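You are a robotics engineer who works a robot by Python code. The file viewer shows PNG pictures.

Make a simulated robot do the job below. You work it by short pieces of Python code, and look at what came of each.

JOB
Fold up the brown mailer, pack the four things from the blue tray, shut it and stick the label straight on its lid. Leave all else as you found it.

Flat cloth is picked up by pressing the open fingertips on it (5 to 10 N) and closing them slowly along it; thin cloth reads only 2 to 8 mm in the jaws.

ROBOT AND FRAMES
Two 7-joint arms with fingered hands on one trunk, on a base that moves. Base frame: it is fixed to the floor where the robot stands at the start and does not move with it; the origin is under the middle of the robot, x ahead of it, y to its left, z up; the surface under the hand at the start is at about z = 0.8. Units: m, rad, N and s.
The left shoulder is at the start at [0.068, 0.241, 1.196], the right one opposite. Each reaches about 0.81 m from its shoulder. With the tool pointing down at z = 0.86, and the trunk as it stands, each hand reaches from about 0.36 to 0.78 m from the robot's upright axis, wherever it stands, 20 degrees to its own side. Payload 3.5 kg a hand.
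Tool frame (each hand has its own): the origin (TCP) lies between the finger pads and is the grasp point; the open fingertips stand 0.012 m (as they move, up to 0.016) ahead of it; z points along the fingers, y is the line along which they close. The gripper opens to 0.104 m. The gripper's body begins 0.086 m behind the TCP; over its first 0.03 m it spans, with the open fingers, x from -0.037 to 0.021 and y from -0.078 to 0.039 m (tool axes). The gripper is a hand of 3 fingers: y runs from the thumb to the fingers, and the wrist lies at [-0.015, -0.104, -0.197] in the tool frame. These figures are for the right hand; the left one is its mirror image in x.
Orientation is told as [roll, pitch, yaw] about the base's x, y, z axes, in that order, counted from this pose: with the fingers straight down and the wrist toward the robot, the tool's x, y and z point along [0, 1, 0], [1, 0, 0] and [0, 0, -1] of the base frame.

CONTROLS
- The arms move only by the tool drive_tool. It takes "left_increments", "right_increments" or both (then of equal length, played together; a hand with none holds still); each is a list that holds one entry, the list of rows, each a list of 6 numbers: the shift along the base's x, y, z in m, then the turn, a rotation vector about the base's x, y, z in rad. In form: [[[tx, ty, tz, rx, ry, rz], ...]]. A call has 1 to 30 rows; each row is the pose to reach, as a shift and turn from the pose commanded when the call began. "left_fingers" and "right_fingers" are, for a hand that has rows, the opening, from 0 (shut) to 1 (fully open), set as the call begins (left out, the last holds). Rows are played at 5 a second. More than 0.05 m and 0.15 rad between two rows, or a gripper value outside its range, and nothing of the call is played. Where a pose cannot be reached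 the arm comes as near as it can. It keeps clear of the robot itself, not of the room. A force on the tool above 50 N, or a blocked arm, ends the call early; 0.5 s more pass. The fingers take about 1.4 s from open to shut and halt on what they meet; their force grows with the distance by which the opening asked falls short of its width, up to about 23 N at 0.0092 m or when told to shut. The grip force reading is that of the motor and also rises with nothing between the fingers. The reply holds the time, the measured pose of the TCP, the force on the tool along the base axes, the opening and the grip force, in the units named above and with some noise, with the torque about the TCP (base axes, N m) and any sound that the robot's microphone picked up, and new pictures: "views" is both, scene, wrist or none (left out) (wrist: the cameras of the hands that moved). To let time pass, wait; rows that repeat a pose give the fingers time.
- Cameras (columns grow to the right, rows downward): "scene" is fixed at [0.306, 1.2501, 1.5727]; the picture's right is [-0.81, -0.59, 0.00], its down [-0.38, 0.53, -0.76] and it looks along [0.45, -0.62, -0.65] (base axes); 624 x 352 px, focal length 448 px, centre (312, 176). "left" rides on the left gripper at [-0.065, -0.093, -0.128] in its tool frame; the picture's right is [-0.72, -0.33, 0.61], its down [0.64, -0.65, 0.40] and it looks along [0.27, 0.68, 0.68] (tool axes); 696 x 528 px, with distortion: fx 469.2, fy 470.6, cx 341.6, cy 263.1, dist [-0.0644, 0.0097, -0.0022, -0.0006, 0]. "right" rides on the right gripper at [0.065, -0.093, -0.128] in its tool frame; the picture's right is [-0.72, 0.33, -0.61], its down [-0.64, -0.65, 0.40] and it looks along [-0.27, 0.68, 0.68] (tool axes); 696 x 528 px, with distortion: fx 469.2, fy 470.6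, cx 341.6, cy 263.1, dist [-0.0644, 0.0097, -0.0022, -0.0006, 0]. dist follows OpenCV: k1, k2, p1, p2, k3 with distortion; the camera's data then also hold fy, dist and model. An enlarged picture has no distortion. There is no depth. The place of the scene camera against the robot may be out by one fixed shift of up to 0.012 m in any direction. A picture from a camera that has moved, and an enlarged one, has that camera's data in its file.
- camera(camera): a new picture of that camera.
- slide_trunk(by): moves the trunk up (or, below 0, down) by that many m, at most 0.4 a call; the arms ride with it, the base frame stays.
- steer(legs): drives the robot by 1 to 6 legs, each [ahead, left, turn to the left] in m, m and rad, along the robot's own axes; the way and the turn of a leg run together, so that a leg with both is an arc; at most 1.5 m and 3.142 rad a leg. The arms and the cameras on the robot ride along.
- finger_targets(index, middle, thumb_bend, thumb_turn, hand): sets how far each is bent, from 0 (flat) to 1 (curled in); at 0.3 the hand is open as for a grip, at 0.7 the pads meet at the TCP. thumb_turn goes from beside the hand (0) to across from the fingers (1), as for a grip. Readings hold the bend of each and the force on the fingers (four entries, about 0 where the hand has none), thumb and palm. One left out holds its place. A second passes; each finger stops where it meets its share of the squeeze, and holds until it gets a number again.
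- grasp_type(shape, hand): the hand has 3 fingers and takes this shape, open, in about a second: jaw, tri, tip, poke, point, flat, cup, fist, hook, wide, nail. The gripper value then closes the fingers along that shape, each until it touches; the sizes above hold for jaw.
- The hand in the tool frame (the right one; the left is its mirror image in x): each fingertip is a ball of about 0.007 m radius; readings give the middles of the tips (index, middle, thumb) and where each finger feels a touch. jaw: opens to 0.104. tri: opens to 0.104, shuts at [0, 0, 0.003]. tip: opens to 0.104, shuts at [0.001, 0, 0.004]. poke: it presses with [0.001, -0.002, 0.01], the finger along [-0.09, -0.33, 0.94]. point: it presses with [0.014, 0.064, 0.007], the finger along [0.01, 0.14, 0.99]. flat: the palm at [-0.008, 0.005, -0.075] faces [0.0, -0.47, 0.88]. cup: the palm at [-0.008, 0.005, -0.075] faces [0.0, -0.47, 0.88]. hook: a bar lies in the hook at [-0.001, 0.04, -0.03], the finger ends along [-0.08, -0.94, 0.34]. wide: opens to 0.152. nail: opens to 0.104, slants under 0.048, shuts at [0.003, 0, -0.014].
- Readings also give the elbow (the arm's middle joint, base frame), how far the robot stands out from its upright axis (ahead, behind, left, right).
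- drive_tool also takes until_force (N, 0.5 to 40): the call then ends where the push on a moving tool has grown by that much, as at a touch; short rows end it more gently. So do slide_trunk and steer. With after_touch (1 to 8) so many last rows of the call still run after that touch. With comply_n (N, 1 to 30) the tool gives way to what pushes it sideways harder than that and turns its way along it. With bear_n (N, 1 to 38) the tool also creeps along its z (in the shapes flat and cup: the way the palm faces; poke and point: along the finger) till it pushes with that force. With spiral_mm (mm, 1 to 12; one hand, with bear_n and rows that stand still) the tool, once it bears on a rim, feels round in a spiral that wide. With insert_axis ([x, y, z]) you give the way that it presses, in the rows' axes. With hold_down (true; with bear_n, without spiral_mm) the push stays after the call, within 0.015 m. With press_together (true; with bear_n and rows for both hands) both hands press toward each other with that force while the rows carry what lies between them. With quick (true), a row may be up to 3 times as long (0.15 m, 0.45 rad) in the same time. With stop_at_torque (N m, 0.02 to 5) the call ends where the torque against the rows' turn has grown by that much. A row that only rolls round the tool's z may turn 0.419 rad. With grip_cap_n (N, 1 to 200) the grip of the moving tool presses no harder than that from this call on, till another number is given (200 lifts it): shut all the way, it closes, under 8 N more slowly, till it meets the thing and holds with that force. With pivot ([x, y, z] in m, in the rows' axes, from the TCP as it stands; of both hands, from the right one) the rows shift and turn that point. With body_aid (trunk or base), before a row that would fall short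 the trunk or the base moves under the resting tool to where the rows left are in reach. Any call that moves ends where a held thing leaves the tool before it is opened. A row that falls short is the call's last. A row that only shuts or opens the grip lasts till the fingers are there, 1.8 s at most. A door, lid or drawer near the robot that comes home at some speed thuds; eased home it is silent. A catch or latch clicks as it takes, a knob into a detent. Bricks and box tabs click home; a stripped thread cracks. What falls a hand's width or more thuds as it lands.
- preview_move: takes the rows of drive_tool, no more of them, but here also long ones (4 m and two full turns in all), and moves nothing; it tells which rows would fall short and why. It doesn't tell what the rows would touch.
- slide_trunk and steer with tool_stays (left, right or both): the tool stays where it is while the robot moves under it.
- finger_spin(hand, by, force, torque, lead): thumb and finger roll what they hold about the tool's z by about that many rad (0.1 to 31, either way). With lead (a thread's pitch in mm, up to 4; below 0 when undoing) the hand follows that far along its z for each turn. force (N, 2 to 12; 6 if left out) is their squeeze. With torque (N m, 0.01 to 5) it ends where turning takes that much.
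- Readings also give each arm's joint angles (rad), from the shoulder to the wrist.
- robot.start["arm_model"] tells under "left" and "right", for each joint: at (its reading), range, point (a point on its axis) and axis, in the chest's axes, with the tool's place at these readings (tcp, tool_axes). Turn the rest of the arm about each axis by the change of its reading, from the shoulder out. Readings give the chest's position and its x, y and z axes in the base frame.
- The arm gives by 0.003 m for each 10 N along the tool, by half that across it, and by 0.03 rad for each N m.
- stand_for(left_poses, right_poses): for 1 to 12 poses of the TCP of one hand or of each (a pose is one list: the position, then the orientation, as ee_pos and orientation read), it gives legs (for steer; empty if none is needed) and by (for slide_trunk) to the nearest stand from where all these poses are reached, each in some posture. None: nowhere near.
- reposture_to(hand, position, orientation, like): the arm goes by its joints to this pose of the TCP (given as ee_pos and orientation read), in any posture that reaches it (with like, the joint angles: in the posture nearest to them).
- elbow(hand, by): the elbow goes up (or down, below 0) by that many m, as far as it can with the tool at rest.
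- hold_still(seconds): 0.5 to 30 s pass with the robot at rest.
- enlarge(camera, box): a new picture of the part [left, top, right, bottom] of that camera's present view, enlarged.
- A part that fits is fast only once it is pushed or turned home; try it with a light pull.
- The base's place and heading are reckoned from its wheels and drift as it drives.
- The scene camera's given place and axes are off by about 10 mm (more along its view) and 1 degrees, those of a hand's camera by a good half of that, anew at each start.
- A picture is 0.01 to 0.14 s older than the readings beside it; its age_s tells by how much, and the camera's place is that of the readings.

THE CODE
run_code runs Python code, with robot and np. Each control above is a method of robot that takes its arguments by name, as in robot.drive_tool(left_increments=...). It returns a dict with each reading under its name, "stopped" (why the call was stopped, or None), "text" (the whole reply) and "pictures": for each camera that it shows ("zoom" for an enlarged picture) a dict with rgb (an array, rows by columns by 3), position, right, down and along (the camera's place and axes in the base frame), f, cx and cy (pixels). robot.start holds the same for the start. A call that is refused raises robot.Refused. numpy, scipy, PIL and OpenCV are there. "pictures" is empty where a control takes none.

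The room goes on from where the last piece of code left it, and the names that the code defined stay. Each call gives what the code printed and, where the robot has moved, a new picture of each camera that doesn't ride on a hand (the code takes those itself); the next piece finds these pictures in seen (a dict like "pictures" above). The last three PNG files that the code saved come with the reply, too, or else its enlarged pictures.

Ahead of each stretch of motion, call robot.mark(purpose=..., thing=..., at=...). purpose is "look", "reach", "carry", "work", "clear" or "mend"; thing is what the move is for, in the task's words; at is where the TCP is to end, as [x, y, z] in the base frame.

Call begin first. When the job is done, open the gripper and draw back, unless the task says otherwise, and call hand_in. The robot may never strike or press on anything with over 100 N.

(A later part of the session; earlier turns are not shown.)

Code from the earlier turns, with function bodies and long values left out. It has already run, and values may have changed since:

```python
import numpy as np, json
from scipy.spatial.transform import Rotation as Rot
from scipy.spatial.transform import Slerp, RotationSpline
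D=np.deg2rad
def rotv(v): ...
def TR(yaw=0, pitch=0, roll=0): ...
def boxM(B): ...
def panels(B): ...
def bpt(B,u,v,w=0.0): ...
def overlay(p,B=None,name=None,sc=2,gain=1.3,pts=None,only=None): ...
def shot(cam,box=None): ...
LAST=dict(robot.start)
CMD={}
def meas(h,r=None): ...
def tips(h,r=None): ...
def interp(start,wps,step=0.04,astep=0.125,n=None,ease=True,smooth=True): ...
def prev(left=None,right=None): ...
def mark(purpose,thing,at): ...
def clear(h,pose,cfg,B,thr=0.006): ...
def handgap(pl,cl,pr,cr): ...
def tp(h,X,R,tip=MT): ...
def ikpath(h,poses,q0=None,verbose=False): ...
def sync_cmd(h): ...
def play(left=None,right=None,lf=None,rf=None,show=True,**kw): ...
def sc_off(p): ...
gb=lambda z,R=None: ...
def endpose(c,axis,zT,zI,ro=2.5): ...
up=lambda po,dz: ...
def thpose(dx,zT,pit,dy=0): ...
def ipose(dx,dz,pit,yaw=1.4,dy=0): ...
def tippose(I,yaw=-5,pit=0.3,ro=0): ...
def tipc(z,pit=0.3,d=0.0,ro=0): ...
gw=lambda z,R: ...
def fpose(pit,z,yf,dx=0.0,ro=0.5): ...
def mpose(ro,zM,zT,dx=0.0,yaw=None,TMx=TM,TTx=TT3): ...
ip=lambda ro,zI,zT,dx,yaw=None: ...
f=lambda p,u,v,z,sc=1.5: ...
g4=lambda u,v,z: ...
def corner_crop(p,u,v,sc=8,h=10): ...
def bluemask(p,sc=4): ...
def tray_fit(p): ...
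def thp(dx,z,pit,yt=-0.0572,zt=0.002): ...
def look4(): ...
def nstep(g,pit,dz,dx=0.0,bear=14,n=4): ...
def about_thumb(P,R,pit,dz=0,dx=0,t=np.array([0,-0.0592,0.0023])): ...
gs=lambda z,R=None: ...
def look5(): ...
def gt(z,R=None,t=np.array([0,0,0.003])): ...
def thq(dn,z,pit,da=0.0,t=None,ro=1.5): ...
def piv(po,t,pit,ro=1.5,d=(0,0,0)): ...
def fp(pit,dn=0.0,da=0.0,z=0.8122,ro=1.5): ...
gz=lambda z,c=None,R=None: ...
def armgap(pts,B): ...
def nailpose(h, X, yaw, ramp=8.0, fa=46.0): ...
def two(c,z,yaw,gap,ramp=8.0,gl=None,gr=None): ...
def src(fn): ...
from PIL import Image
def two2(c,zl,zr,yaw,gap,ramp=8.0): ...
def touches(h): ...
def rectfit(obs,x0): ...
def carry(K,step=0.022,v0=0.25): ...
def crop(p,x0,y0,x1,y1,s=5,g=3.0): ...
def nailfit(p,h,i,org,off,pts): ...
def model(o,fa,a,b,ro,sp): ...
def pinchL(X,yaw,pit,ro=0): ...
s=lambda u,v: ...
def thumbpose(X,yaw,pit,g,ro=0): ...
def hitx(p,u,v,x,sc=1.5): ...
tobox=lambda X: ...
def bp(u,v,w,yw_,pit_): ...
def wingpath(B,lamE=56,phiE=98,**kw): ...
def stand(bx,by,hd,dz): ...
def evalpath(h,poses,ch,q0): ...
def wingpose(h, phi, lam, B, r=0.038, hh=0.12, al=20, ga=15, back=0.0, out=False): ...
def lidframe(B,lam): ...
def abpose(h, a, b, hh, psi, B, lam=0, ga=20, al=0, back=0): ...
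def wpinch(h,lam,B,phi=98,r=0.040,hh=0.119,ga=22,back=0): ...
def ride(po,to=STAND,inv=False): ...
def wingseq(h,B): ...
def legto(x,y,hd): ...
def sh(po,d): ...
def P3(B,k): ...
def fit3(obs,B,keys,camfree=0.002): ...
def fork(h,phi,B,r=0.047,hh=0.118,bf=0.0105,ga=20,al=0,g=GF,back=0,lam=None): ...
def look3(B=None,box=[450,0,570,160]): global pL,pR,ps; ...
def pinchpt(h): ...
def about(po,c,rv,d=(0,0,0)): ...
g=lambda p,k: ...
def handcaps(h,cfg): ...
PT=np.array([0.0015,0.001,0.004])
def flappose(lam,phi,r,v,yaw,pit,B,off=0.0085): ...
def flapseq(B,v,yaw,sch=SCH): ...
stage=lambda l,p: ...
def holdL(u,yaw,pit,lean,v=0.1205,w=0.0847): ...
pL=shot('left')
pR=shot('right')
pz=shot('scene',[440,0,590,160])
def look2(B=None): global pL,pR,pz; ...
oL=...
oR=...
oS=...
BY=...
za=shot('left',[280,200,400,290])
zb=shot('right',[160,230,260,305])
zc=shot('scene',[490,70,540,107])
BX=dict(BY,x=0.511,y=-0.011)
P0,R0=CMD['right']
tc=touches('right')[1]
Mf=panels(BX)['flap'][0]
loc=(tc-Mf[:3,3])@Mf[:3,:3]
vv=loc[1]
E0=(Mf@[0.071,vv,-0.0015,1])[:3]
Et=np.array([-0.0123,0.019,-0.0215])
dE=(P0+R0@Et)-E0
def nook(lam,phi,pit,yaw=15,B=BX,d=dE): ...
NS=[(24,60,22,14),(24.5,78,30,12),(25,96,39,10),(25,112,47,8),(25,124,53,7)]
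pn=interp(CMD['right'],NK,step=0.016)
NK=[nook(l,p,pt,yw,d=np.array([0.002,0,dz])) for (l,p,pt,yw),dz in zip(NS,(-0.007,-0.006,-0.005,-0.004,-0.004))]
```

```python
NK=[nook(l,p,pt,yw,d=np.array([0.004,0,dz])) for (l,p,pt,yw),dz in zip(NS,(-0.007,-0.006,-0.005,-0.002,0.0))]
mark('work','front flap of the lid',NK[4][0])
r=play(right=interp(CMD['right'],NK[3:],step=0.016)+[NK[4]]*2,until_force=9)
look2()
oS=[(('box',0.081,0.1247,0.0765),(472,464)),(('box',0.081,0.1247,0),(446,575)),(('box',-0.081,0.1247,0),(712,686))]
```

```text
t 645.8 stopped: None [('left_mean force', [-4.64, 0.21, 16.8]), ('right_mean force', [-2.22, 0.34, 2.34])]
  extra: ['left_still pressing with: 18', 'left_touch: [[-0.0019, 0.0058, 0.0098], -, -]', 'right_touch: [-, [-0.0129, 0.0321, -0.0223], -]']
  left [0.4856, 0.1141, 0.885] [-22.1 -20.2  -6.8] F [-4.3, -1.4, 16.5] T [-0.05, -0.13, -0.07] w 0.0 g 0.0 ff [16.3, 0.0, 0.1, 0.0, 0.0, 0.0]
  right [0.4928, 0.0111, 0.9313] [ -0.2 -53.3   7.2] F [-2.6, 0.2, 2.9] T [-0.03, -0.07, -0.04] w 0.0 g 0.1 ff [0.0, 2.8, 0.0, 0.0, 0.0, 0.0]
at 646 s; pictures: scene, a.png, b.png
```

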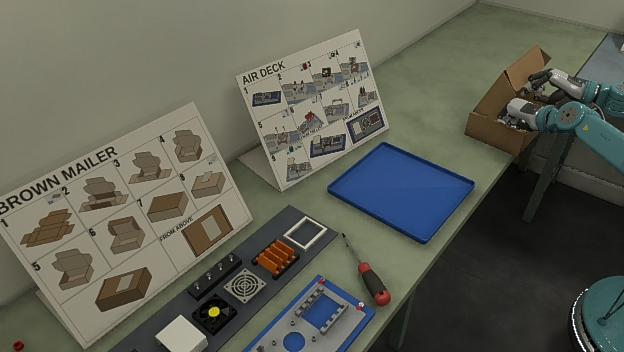

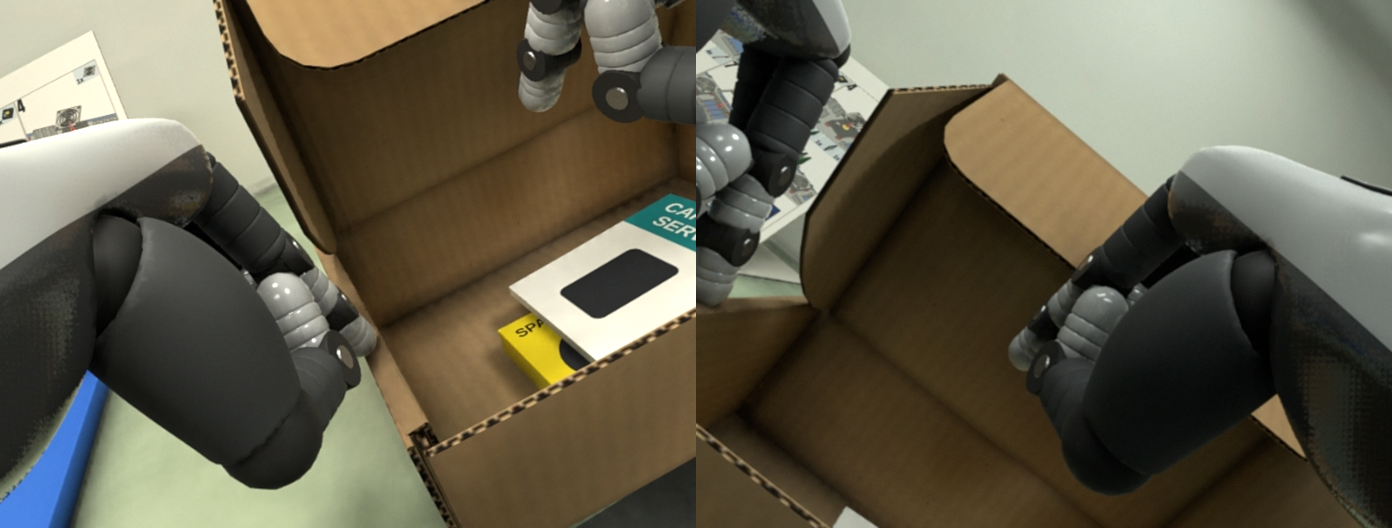

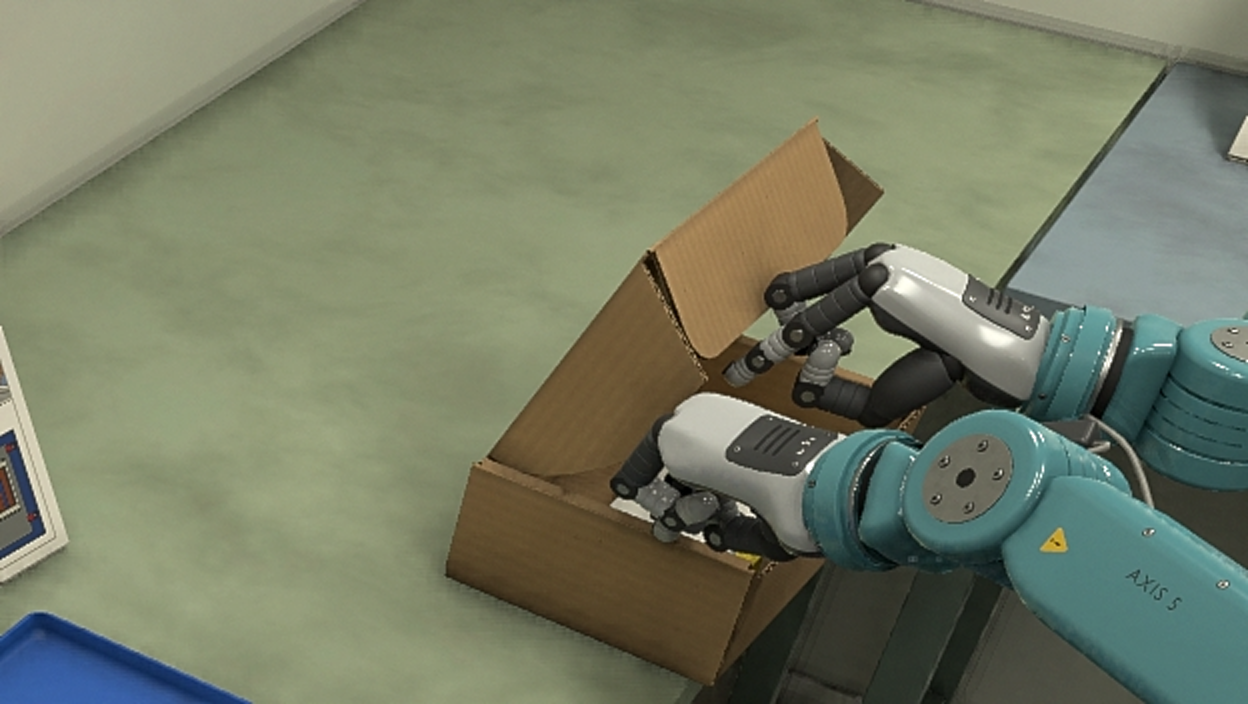

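```python
BX=dict(BX,lid=22.5,flap=66)
def sideR(h,B,down=20,yaw=5):
    s_=1 if h=='left' else -1; M=boxM(dict(B,tilt=0,roll=0)); u,v,w=M[:3,0],M[:3,1],M[:3,2]
    inn=-s_*v*np.cos(D(yaw))+u*np.sin(D(yaw)); y=u*np.cos(D(yaw))+s_*v*np.sin(D(yaw)); z=inn*np.cos(D(down))-w*np.sin(D(down))
    return np.column_stack([np.cross(y,z),y,z])
def wingpoke(h,phi,lam,B,r=0.030,hh=0.124,off=0.0085,yaw=5):
    s_=1 if h=='left' else -1; k='wL' if h=='left' else 'wR'; M=panels(dict(B,lid=lam,**{k:phi}))[k][0]
    return tp(h,(M@[r,-s_*hh,-off,1])[:3],sideR(h,B,yaw=yaw),PT)
WLh=wingpoke('left',79,22.5,BX,r=0.029,off=0.022); WRh=wingpoke('right',54.5,22.5,BX,r=0.033,off=0.020,yaw=0)
sync_cmd('left'); P0=meas('left')[0]
rel=[nook(23,105,45,8,d=np.array([0.002,0,-0.002])),nook(23,84,36,12,d=np.array([-0.002,0,0.0])),nook(23,62,30,15,d=np.array([-0.012,-0.01,0.004]))]
sr=Slerp([0,1],Rot.from_matrix([rel[-1][1],WRh[1]])); sl=Slerp([0,1],Rot.from_matrix([CMD['left'][1],WLh[1]]))
pr_=interp(CMD['right'],rel+[(np.array([0.405,-0.09,1.0]),sr(0.35).as_matrix()),(np.array([0.44,-0.185,0.99]),sr(0.75).as_matrix()),WRh],step=0.035)
k=4; pl=[CMD['left']]*k+interp(CMD['left'],[(P0+[0,0.003,0.006],CMD['left'][1]),(P0+[0.005,0.03,0.04],sl(0.3).as_matrix()),WLh],n=len(pr_)-k)
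print(len(pr_),ikpath('right',pr_),ikpath('left',pl))
print([(i,c_) for i,p in enumerate(pr_) if i>3 for c_ in clear('right',p,'poke',BX,0.012)],[(i,c_) for i,p in enumerate(pl) if i>5 for c_ in clear('left',p,'poke',BX,0.008)])
print(min(handgap(a,'poke',b_,'poke') for a,b_ in zip(pl,pr_))); prev(left=pl,right=pr_)
```

```text
16 ('err 0.0000 margin 0.30 elbow z 0.991', array([ 0.87,  0.78, -0.82,  1.5 ,  1.68, -0.4 ,  0.66])) ('err 0.0000 margin 0.78 elbow z 1.042', array([ 1.06,  0.52, -0.8 ,  0.98,  2.07, -0.77,  0.08]))
[(14, 'wR/index2- 11'), (15, 'wR/index2- 12')] []
(np.float64(0.032), 'cam', 'cam')
every row is in reach
left fingertips at the last pose, as now bent (base frame): [[0.537, 0.126, 0.982], [0.531, 0.178, 0.99], [0.532, 0.167, 1.002]]
right fingertips at the last pose, as now bent (base frame): [[0.513, -0.161, 0.986], [0.504, -0.211, 0.993], [0.506, -0.2, 1.005]]
at 646 s; pictures: scene
```

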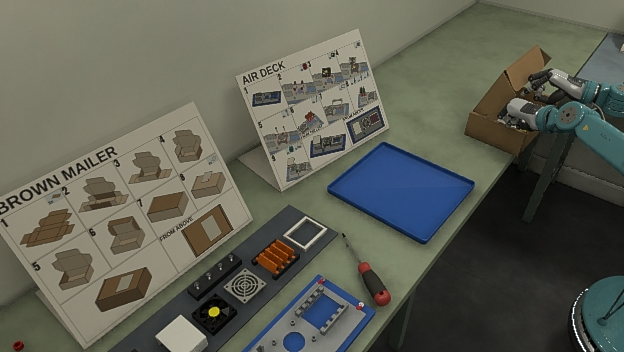

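```python
mark('mend','side flaps of the lid, which sprang out of the walls',WRh[0])
r=play(left=pl,right=pr_); print(LAST['left_joint angles'],LAST['right_joint angles'])
pL=shot('left'); pR=shot('right'); pz=shot('scene',[445,20,590,160])
overlay(pL,BX,'/tmp/a.png',1.5,1.3,None,['zz']); overlay(pR,BX,'/tmp/b.png',1.5,1.4,None,['zz']); overlay(sc_off(pz),BX,'/tmp/c.png',2,1.3,None,['zz']);
```

```text
t 649.6 stopped: None []
  left [0.5334, 0.1293, 0.9825] [-69.6   0.5  -1.2] F [-0.8, -0.4, -0.8] T [0.01, 0.0, 0.01] w 0.0 g 0.1 ff [0.0, 0.0, 0.0, 0.1, 0.0, 0.0]
  right [0.5112, -0.1636, 0.9858] [70.2  0.1 -6. ] F [1.5, -0.5, 0.9] T [-0.04, -0.01, 0.0] w 0.0 g 0.1 ff [0.1, 0.0, 0.0, 0.1, 0.0, 0.1]
[1.108, 0.559, -0.913, 0.99, 2.164, -0.731, 0.066] [0.871, 0.803, -0.838, 1.517, 1.682, -0.386, 0.675]
at 650 s; pictures: scene, a.png, b.png, c.png
```

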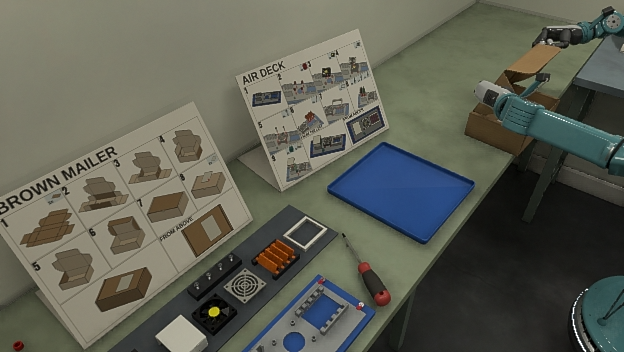

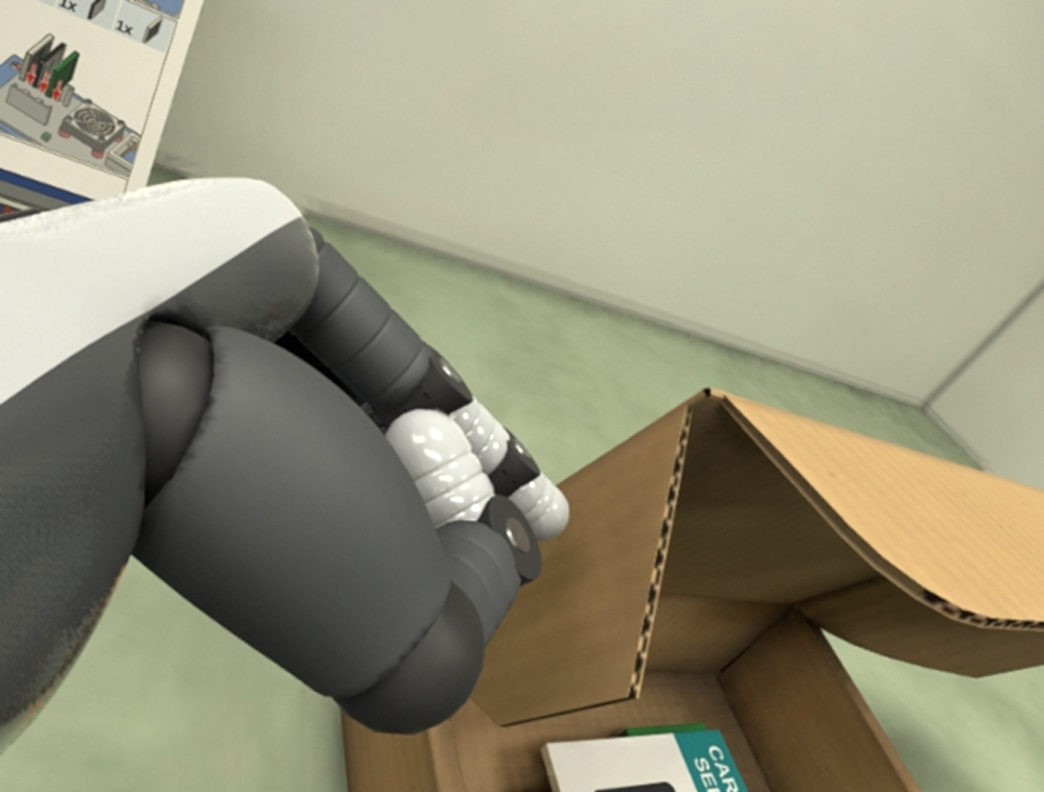

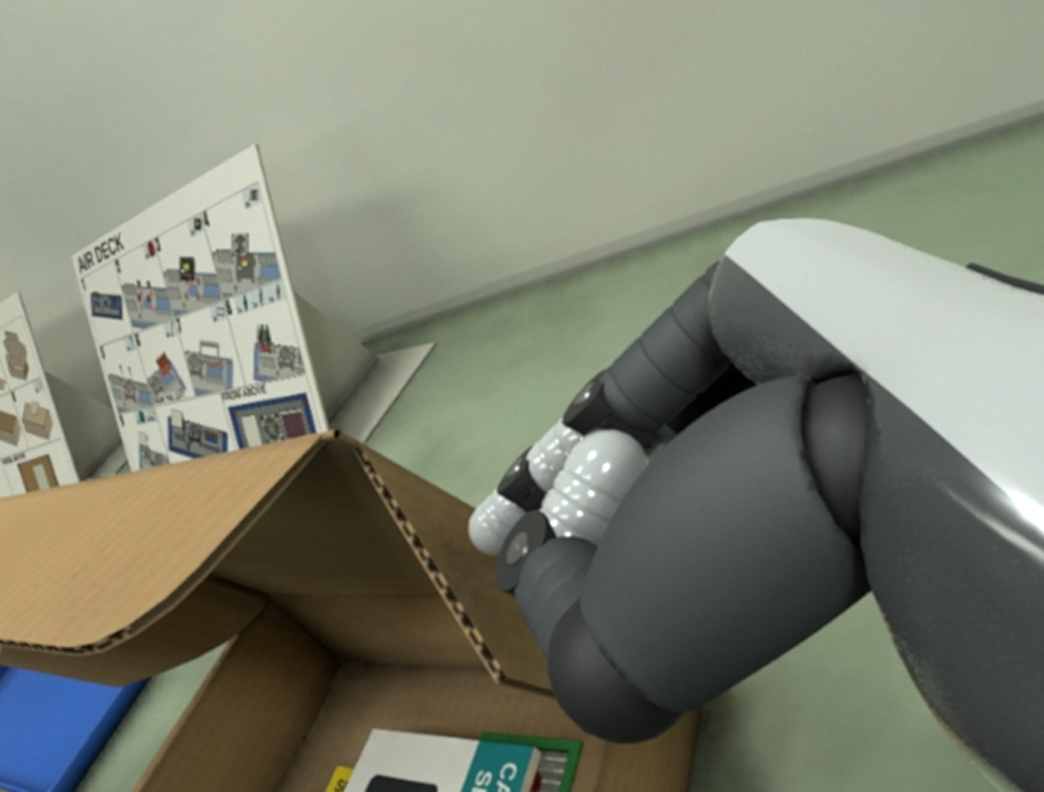

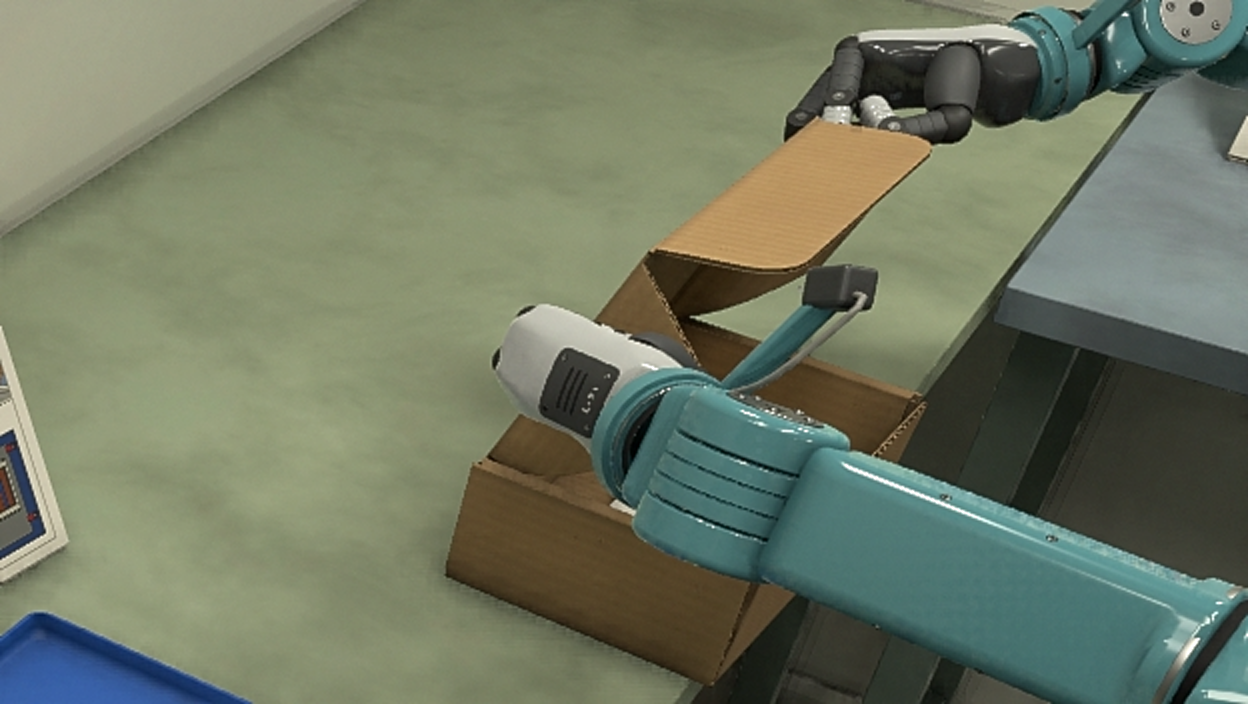

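```python
oL=[(('lid',0.157,0.1115,0),(709,392)),(('wL',0,-0.149,0),(690,407)),(('wL',0.0666,-0.126,0),(636,697)),(('wL',0.0666,-0.068,0),(502,724)),(('wR',0.0666,0.068,0),(976,676)),(('box',0.0785,-0.114,0.0015),(720,675)),(('lid',0,-0.1115,0),(797,606))]
oR=[(('lid',0.157,-0.1115,0),(335,434)),(('wR',0,0.149,0),(356,447)),(('wR',0.0666,0.126,0),(500,681)),(('box',0.0785,0.114,0.0015),(336,661)),(('lid',0,0.1115,0),(268,597)),(('wL',0.0666,-0.068,0),(120,683))]
oS=[(('box',0.081,0.1247,0.0765),(472,464)),(('box',0.081,0.1247,0),(446,575)),(('box',-0.081,0.1247,0),(712,686)),(('lid',0.157,0.1115,0),(650,253)),(('lid',0.157,-0.1115,0),(817,120)),(('F',0.0753,0.1208,0),(925,403)),(('flap',0.064,0.101,0),(785,269)),(('flap',0.064,-0.101,0),(927,143))]
BY=fit3([(pL,1.5,oL),(pR,1.5,oR),(sc_off(pz),2,oS)],BX,['x','y','yaw','lid','wL','wR','flap'],camfree=0.003)
for h,k in (('left','wL'),('right','wR')):
    M=panels(BY)[k][0]; print(h,((tips(h)[0]-M[:3,3])@M[:3,:3]).round(4))
overlay(pL,BY,'/tmp/a.png',1.2,1.3,[tips('left')[0]]); overlay(pR,BY,'/tmp/b.png',1.2,1.4,[tips('right')[0]]);
```

```text
{'x': 0.5079, 'y': -0.0166, 'yaw': -5.6438, 'lid': 20.4268, 'wL': 78.1698, 'wR': 52.0687, 'flap': 62.2163} cam offs [ 0.9 -0.6 -3.8 -1.3  6.1  3.1  0.3 -4.1 -0.3]
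  res [2.6 1.7 0.3 0.7 0.7 3.4 4.  1.  0.7 0.4 5.4 4.5 2.1 1.3 0.7 1.3 0.6 1.1 0.8 1.  1. ]
left [ 0.0321 -0.1238 -0.0272]
right [ 0.0345  0.1251 -0.0126]
at 650 s; pictures: a.png, b.png
```

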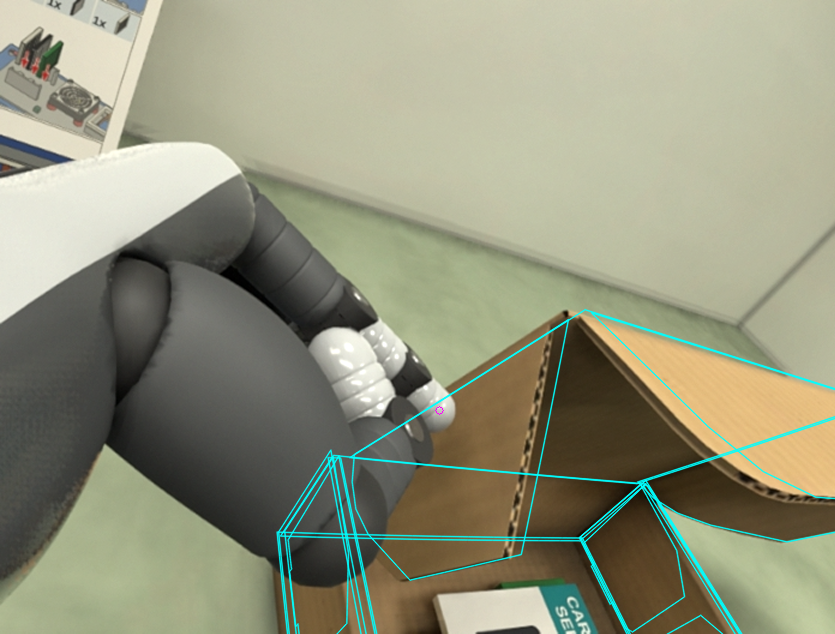

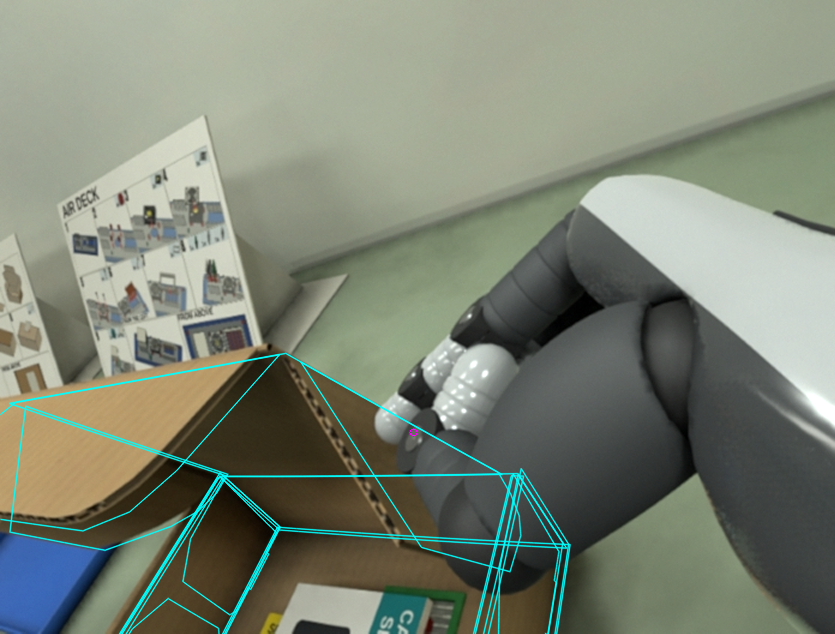

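```python
BX=dict(BY,y=-0.0140,x=0.509,lid=20.8); BOX=dict(BX)
sq=[(66,48),(77,53),(81,60),(84,68),(88,77),(93,87),(98,96),(102,102),(102,102)]
PL_=[wingpoke('left',a,20.8-1.2*i/8,BX,r=0.0315-0.002*i/8,hh=0.1235) for i,(a,b_) in enumerate(sq)]
PR_=[wingpoke('right',b_,20.8-1.2*i/8,BX,r=0.034-0.0045*i/8,hh=0.121,yaw=5*i/8) for i,(a,b_) in enumerate(sq)]
print(PL_[0][0]-CMD['left'][0],PR_[0][0]-CMD['right'][0])
mark('work','side flaps of the lid',PR_[-1][0])
r=play(left=PL_,right=PR_,until_force=11)
print(tips('left')[0],tips('right')[0],np.linalg.norm(tips('left')[0]-tips('right')[0]),LAST['left_fingertips'][0],LAST['right_fingertips'][0])
pL=shot('left'); pR=shot('right'); pz=shot('scene',[445,20,590,160])
overlay(pL,BX,'/tmp/a.png',1.5,1.3,None,['zz']); overlay(pR,BX,'/tmp/b.png',1.5,1.4,None,['zz']); overlay(sc_off(pz),BX,'/tmp/c.png',2,1.3,None,['zz']);
```

```text
[-0.0006 -0.0097  0.0012] [-0.0007  0.0033 -0.0026]
t 652.2 stopped: None []
  extra: ['left_touch: [[-0.0051, 0.0027, 0.0107], -, -]', 'right_touch: [[0.0054, 0.0045, 0.0107], -, -]']
  left [0.5293, 0.1054, 0.9822] [-69.4   0.5  -0.9] F [0.0, 3.1, 1.2] T [0.01, 0.01, 0.05] w 0.0 g 0.1 ff [3.2, 0.1, 0.1, 0.0, 0.1, 0.0]
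  right [0.5061, -0.1342, 0.9804] [ 70.   -0.1 -10.6] F [-1.0, -3.2, 1.4] T [0.01, -0.01, -0.01] w 0.0 g 0.1 ff [3.3, 0.0, 0.0, 0.0, 0.0, 0.1]
[0.5295 0.1015 0.9833] [ 0.5075 -0.1313  0.9814] 0.23378837645777578 [-0.0024, 0.0003, 0.0033] [0.002, 0.0008, 0.0026]
at 652 s; pictures: scene, a.png, b.png, c.png
```

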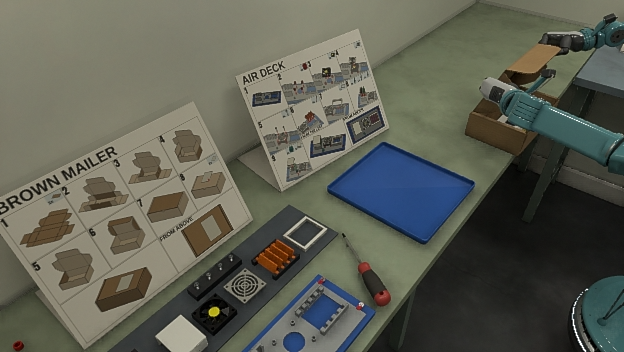

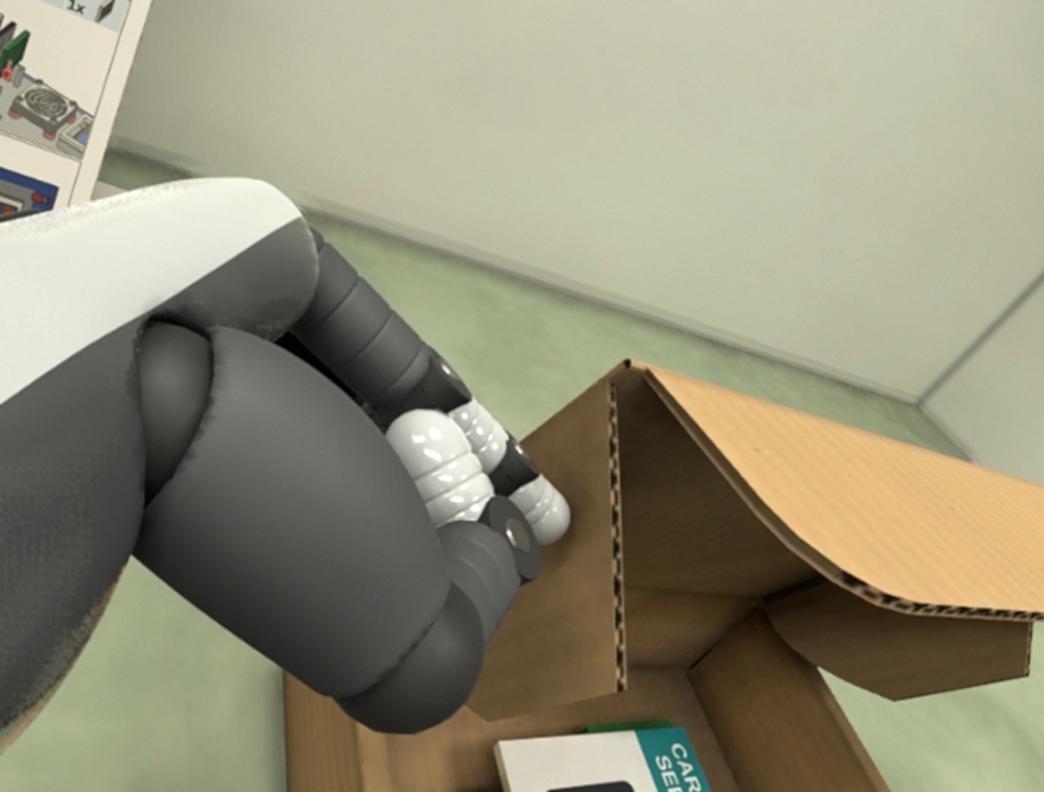

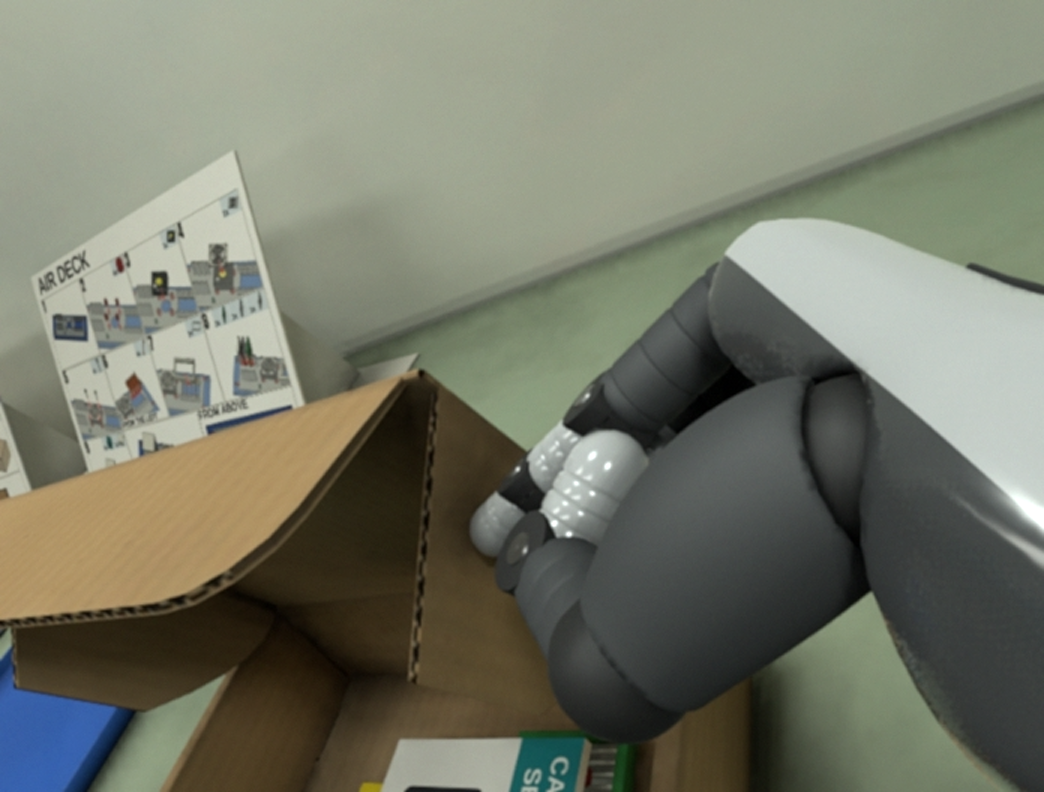

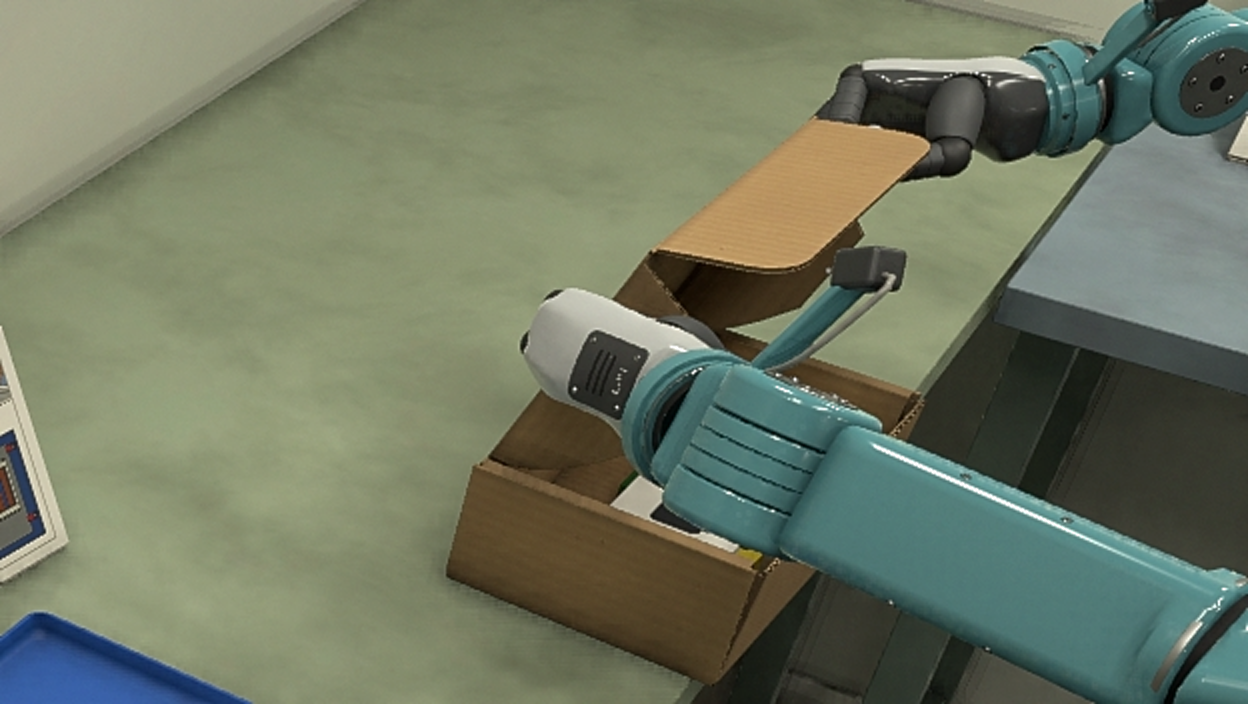

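```python
oL=[(('lid',0.157,0.1115,0),(629,362)),(('wL',0,-0.149,0),(612,380)),(('wL',0.0666,-0.126,0),(622,690)),(('wL',0.0666,-0.068,0),(488,720)),(('wR',0.0666,0.068,0),(895,699)),(('wR',0.0666,0.126,0),(1027,674)),(('box',0.0785,-0.114,0.0015),(690,668)),(('lid',0,-0.1115,0),(762,600))]
oR=[(('lid',0.157,-0.1115,0),(421,373)),(('wR',0,0.149,0),(434,388)),(('wR',0.0666,0.126,0),(413,682)),(('box',0.0785,0.114,0.0015),(348,675)),(('lid',0,0.1115,0),(277,609)),(('wL',0.0666,-0.068,0),(137,711)),(('wL',0.0666,-0.126,0),(15,686))]
oS=[(('box',0.081,0.1247,0.0765),(472,464)),(('box',0.081,0.1247,0),(446,575)),(('box',-0.081,0.1247,0),(712,686)),(('lid',0.157,0.1115,0),(650,252)),(('lid',0.157,-0.1115,0),(816,118)),(('F',0.0753,0.1208,0),(924,400))]
BY=fit3([(pL,1.5,oL),(pR,1.5,oR),(sc_off(pz),2,oS)],dict(BX,wL=95,wR=95),['x','y','yaw','lid','wL','wR'],camfree=0.004)
for h,k in (('left','wL'),('right','wR')):
    M=panels(BY)[k][0]; print(h,((tips(h)[0]-M[:3,3])@M[:3,:3]).round(4))
```

```text
{'x': 0.5081, 'y': -0.0173, 'yaw': -5.2543, 'lid': 20.3721, 'wL': 95.3346, 'wR': 102.2315} cam offs [ 1.7 -1.7 -4.8 -2.3  6.2  4.3  0.6 -3.   0.5]
  res [2.7 1.8 0.8 0.3 1.2 1.1 3.3 2.5 2.6 0.8 0.6 4.1 4.  2.5 2.  1.4 0.6 1.1 0.4 1.2 0.2]
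left [ 0.027  -0.1243 -0.0112]
right [ 0.0281  0.1228 -0.0082]
at 652 s; pictures: none, as the robot has not moved
```

```python
BT=dict(BY,y=-0.015); hg=bpt(BT,0.0803,0,0.0760); axv=-boxM(BT)[:3,1]; ev=boxM(BT)[:3,1]
def arcpos(h,ang,sqz):
    P,R=CMD[h]; t=P+R@(PT*[-1 if h=='left' else 1,1,1]); t2=hg+rotv(axv*D(ang))@(t-hg)+ev*sqz*(-1 if h=='left' else 1)
    return (P+t2-t,R)
angs=[2,6,11,17,23,29,35,41,46,49.5,51]
TL=[arcpos('left',a,min(0.001,a*0.0002)) for a in angs]; TRr=[arcpos('right',a,min(0.001,a*0.0002)) for a in angs]
Bq=dict(BT,lid=71.4,wL=98,wR=98); print(clear('left',TL[-1],'poke',Bq,0.006),clear('right',TRr[-1],'poke',Bq,0.006),ikpath('left',TL),ikpath('right',TRr))
mark('work','lid of the mailer',TRr[-1][0])
r=play(left=TL,right=TRr,until_force=8)
print(tips('left')[0],tips('right')[0])
look2()
```

```text
['wL/index2- -3', 'tL/index2- 4', 'iL/index2- 5'] ['wR/index2- -4', 'tR/index2- 3', 'iR/index2- 4'] ('err 0.0000 margin 0.75 elbow z 0.985', array([ 0.72,  0.5 , -0.61,  1.17,  1.93, -0.7 ,  0.01])) ('err 0.0000 margin 0.80 elbow z 0.992', array([ 0.57,  0.73, -0.84,  1.64,  0.88, -0.16,  1.29]))
t 657.1 stopped: None []
  left [0.4719, 0.1074, 0.8897] [-69.6   0.5  -1.2] F [-0.1, 0.2, -0.3] T [0.01, -0.04, -0.01] w 0.0 g 0.0 ff [0.0, 0.0, 0.1, 0.0, 0.1, 0.0]
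  right [0.4521, -0.1268, 0.8878] [ 70.    0.  -10.5] F [0.2, -0.4, -0.1] T [0.0, 0.0, -0.02] w 0.0 g 0.0 ff [0.1, 0.0, 0.0, 0.0, 0.1, 0.0]
[0.4713 0.1032 0.8916] [ 0.4537 -0.1231  0.888 ]
at 657 s; pictures: scene, a.png, b.png
```

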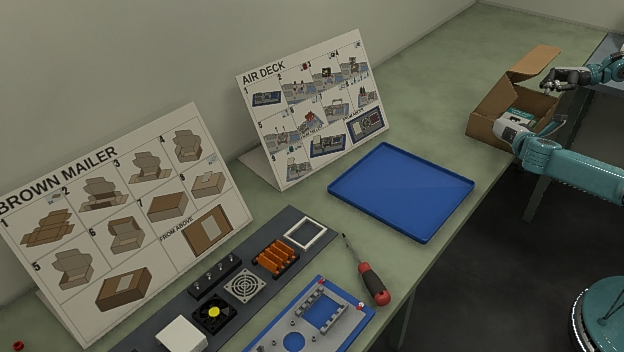

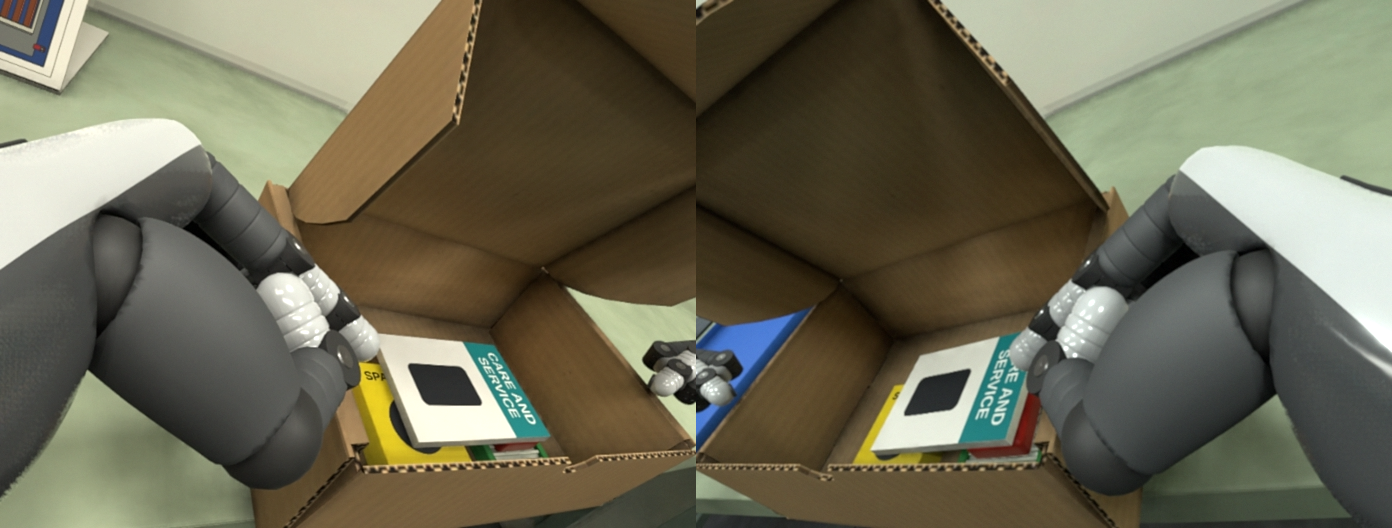

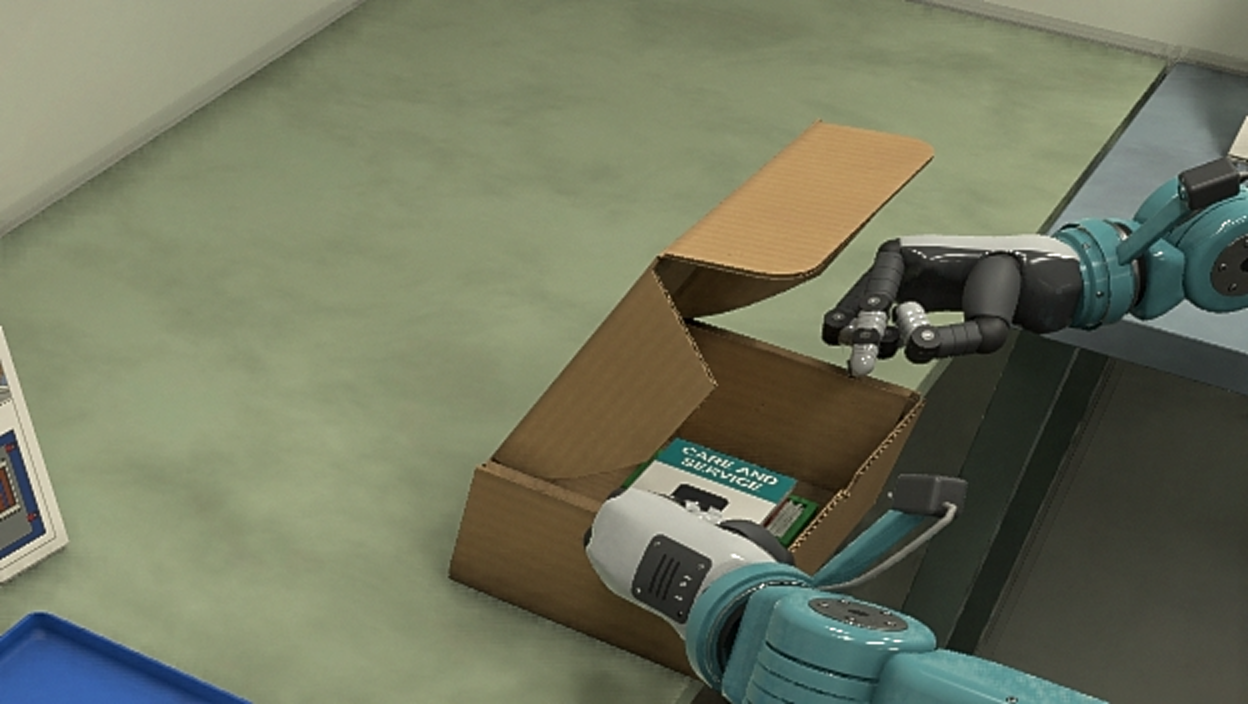

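```python
oS=[(('box',0.081,0.1247,0.0765),(476,466)),(('box',0.081,0.1247,0),(449,577)),(('lid',0.157,0.1115,0),(659,258)),(('lid',0.157,-0.1115,0),(818,121)),(('F',0.0753,0.1208,0),(925,402)),(('wL',0.0666,-0.126,0),(716,384)),(('flap',0.064,0.101,0),(796,275)),(('flap',0.064,-0.101,0),(931,146))]
oL=[(('wL',0.0666,-0.126,0),(457,122)),(('wL',0.0666,-0.068,0),(349,220)),(('box',0.081,0.1247,0.0765),(270,181)),(('box',0.0785,-0.114,0.0015),(491,329)),(('lid',0,-0.1115,0),(543,268)),(('F',0.0753,-0.1208,0),(358,466)),(('wR',0.0666,0.068,0),(672,304))]
oR=[(('wR',0.0666,0.126,0),(309,80)),(('box',0.0785,0.114,0.0015),(197,337)),(('lid',0,0.1115,0),(146,279)),(('F',0.0753,0.1208,0),(348,463)),(('box',0.081,-0.1247,0.0765),(418,187)),(('wR',0.0666,0.068,0),(381,168))]
BY=fit3([(pL,1,oL),(pR,1,oR),(sc_off(pz),2,oS)],dict(BX,wL=78,wR=53),['x','y','yaw','lid','wL','wR','flap'],camfree=0.004)
GC=0.45
def corner(h,lam,B,aT,psi=47,ga=0,bI=-0.0085,hh=0.118,g=GC):
    s_=1 if h=='left' else -1; o,up,lf_,fw=lidframe(B,lam); out=lf_*s_; R=abpose(h,0,0,0,psi,B,lam,ga)[1]
    yf=0.007+0.052*g; Ti=R@np.array([-0.006*s_,yf,0.0035]); Tt=R@np.array([0,-yf-0.001,0.003])
    P=o+out*(0.1115+aT-Tt@out)+fw*(bI-Ti@fw)+up*(hh-Tt@up); return (P,R)
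BX=dict(BY); 
for h,aT,bI in (('left',0.025,-0.015),('right',0.038,-0.024)):
    po=corner(h,BX['lid'],BX,aT,bI=bI); print(h,po[0].round(3),clear(h,po,GC,BX,0.012))
for l,ga,aT in ((21,0,0.004),(35,-6,0.004),(50,-12,0.004),(62,-16,0.024),(80,-22,0.028)):
    Bq=dict(BX,lid=l,wL=97 if aT<0.01 else 89,wR=97 if aT<0.01 else 89); po=corner('right',l,BX,aT,ga=ga); print(l,po[0].round(3),clear('right',po,GC,Bq,0.008),handgap(corner('left',l,BX,aT,ga=ga),GC,po,GC))
```

```text
{'x': 0.5063, 'y': -0.0163, 'yaw': -4.7041, 'lid': 21.4622, 'wL': 80.5031, 'wR': 59.047, 'flap': 62.0961} cam offs [ 0.7  0.6 -1.1 -1.5  2.5  6.3  0.7 -3.3  0.7]
  res [ 1.5  0.9  0.6  4.2  2.8  2.3  1.2  0.7  2.6  1.9  2.1  2.2 10.   1.3  0.6  0.6  1.1  1.4  2.   1.2  0.7]
left [0.548 0.096 0.988] ['lid/index2- 6', 'wL/thumb1- 11', 'flap/index0- 8']
right [ 0.537 -0.147  0.991] []
21 [ 0.526 -0.112  0.986] ['lid/index2- -0', 'wR/thumb1- -1', 'flap/thumb0- -3'] (np.float64(0.11), 'index0', 'index0')
35 [ 0.503 -0.11   0.968] ['lid/index2- 0', 'wR/thumb1- -1', 'flap/thumb0- -2'] (np.float64(0.11), 'index0', 'index0')
50 [ 0.484 -0.109  0.945] ['lid/index2- 0', 'wR/thumb1- -2', 'flap/thumb0- -1'] (np.float64(0.11), 'index0', 'index0')
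62 [ 0.472 -0.128  0.923] ['lid/index2- 0'] (np.float64(0.15), 'index0', 'index0')
80 [ 0.465 -0.131  0.889] ['lid/index2- 0', 'sR/thumb1- 6', 'tR/thumb1- 7'] (np.float64(0.158), 'index0', 'index0')
at 657 s; pictures: none, as the robot has not moved
```

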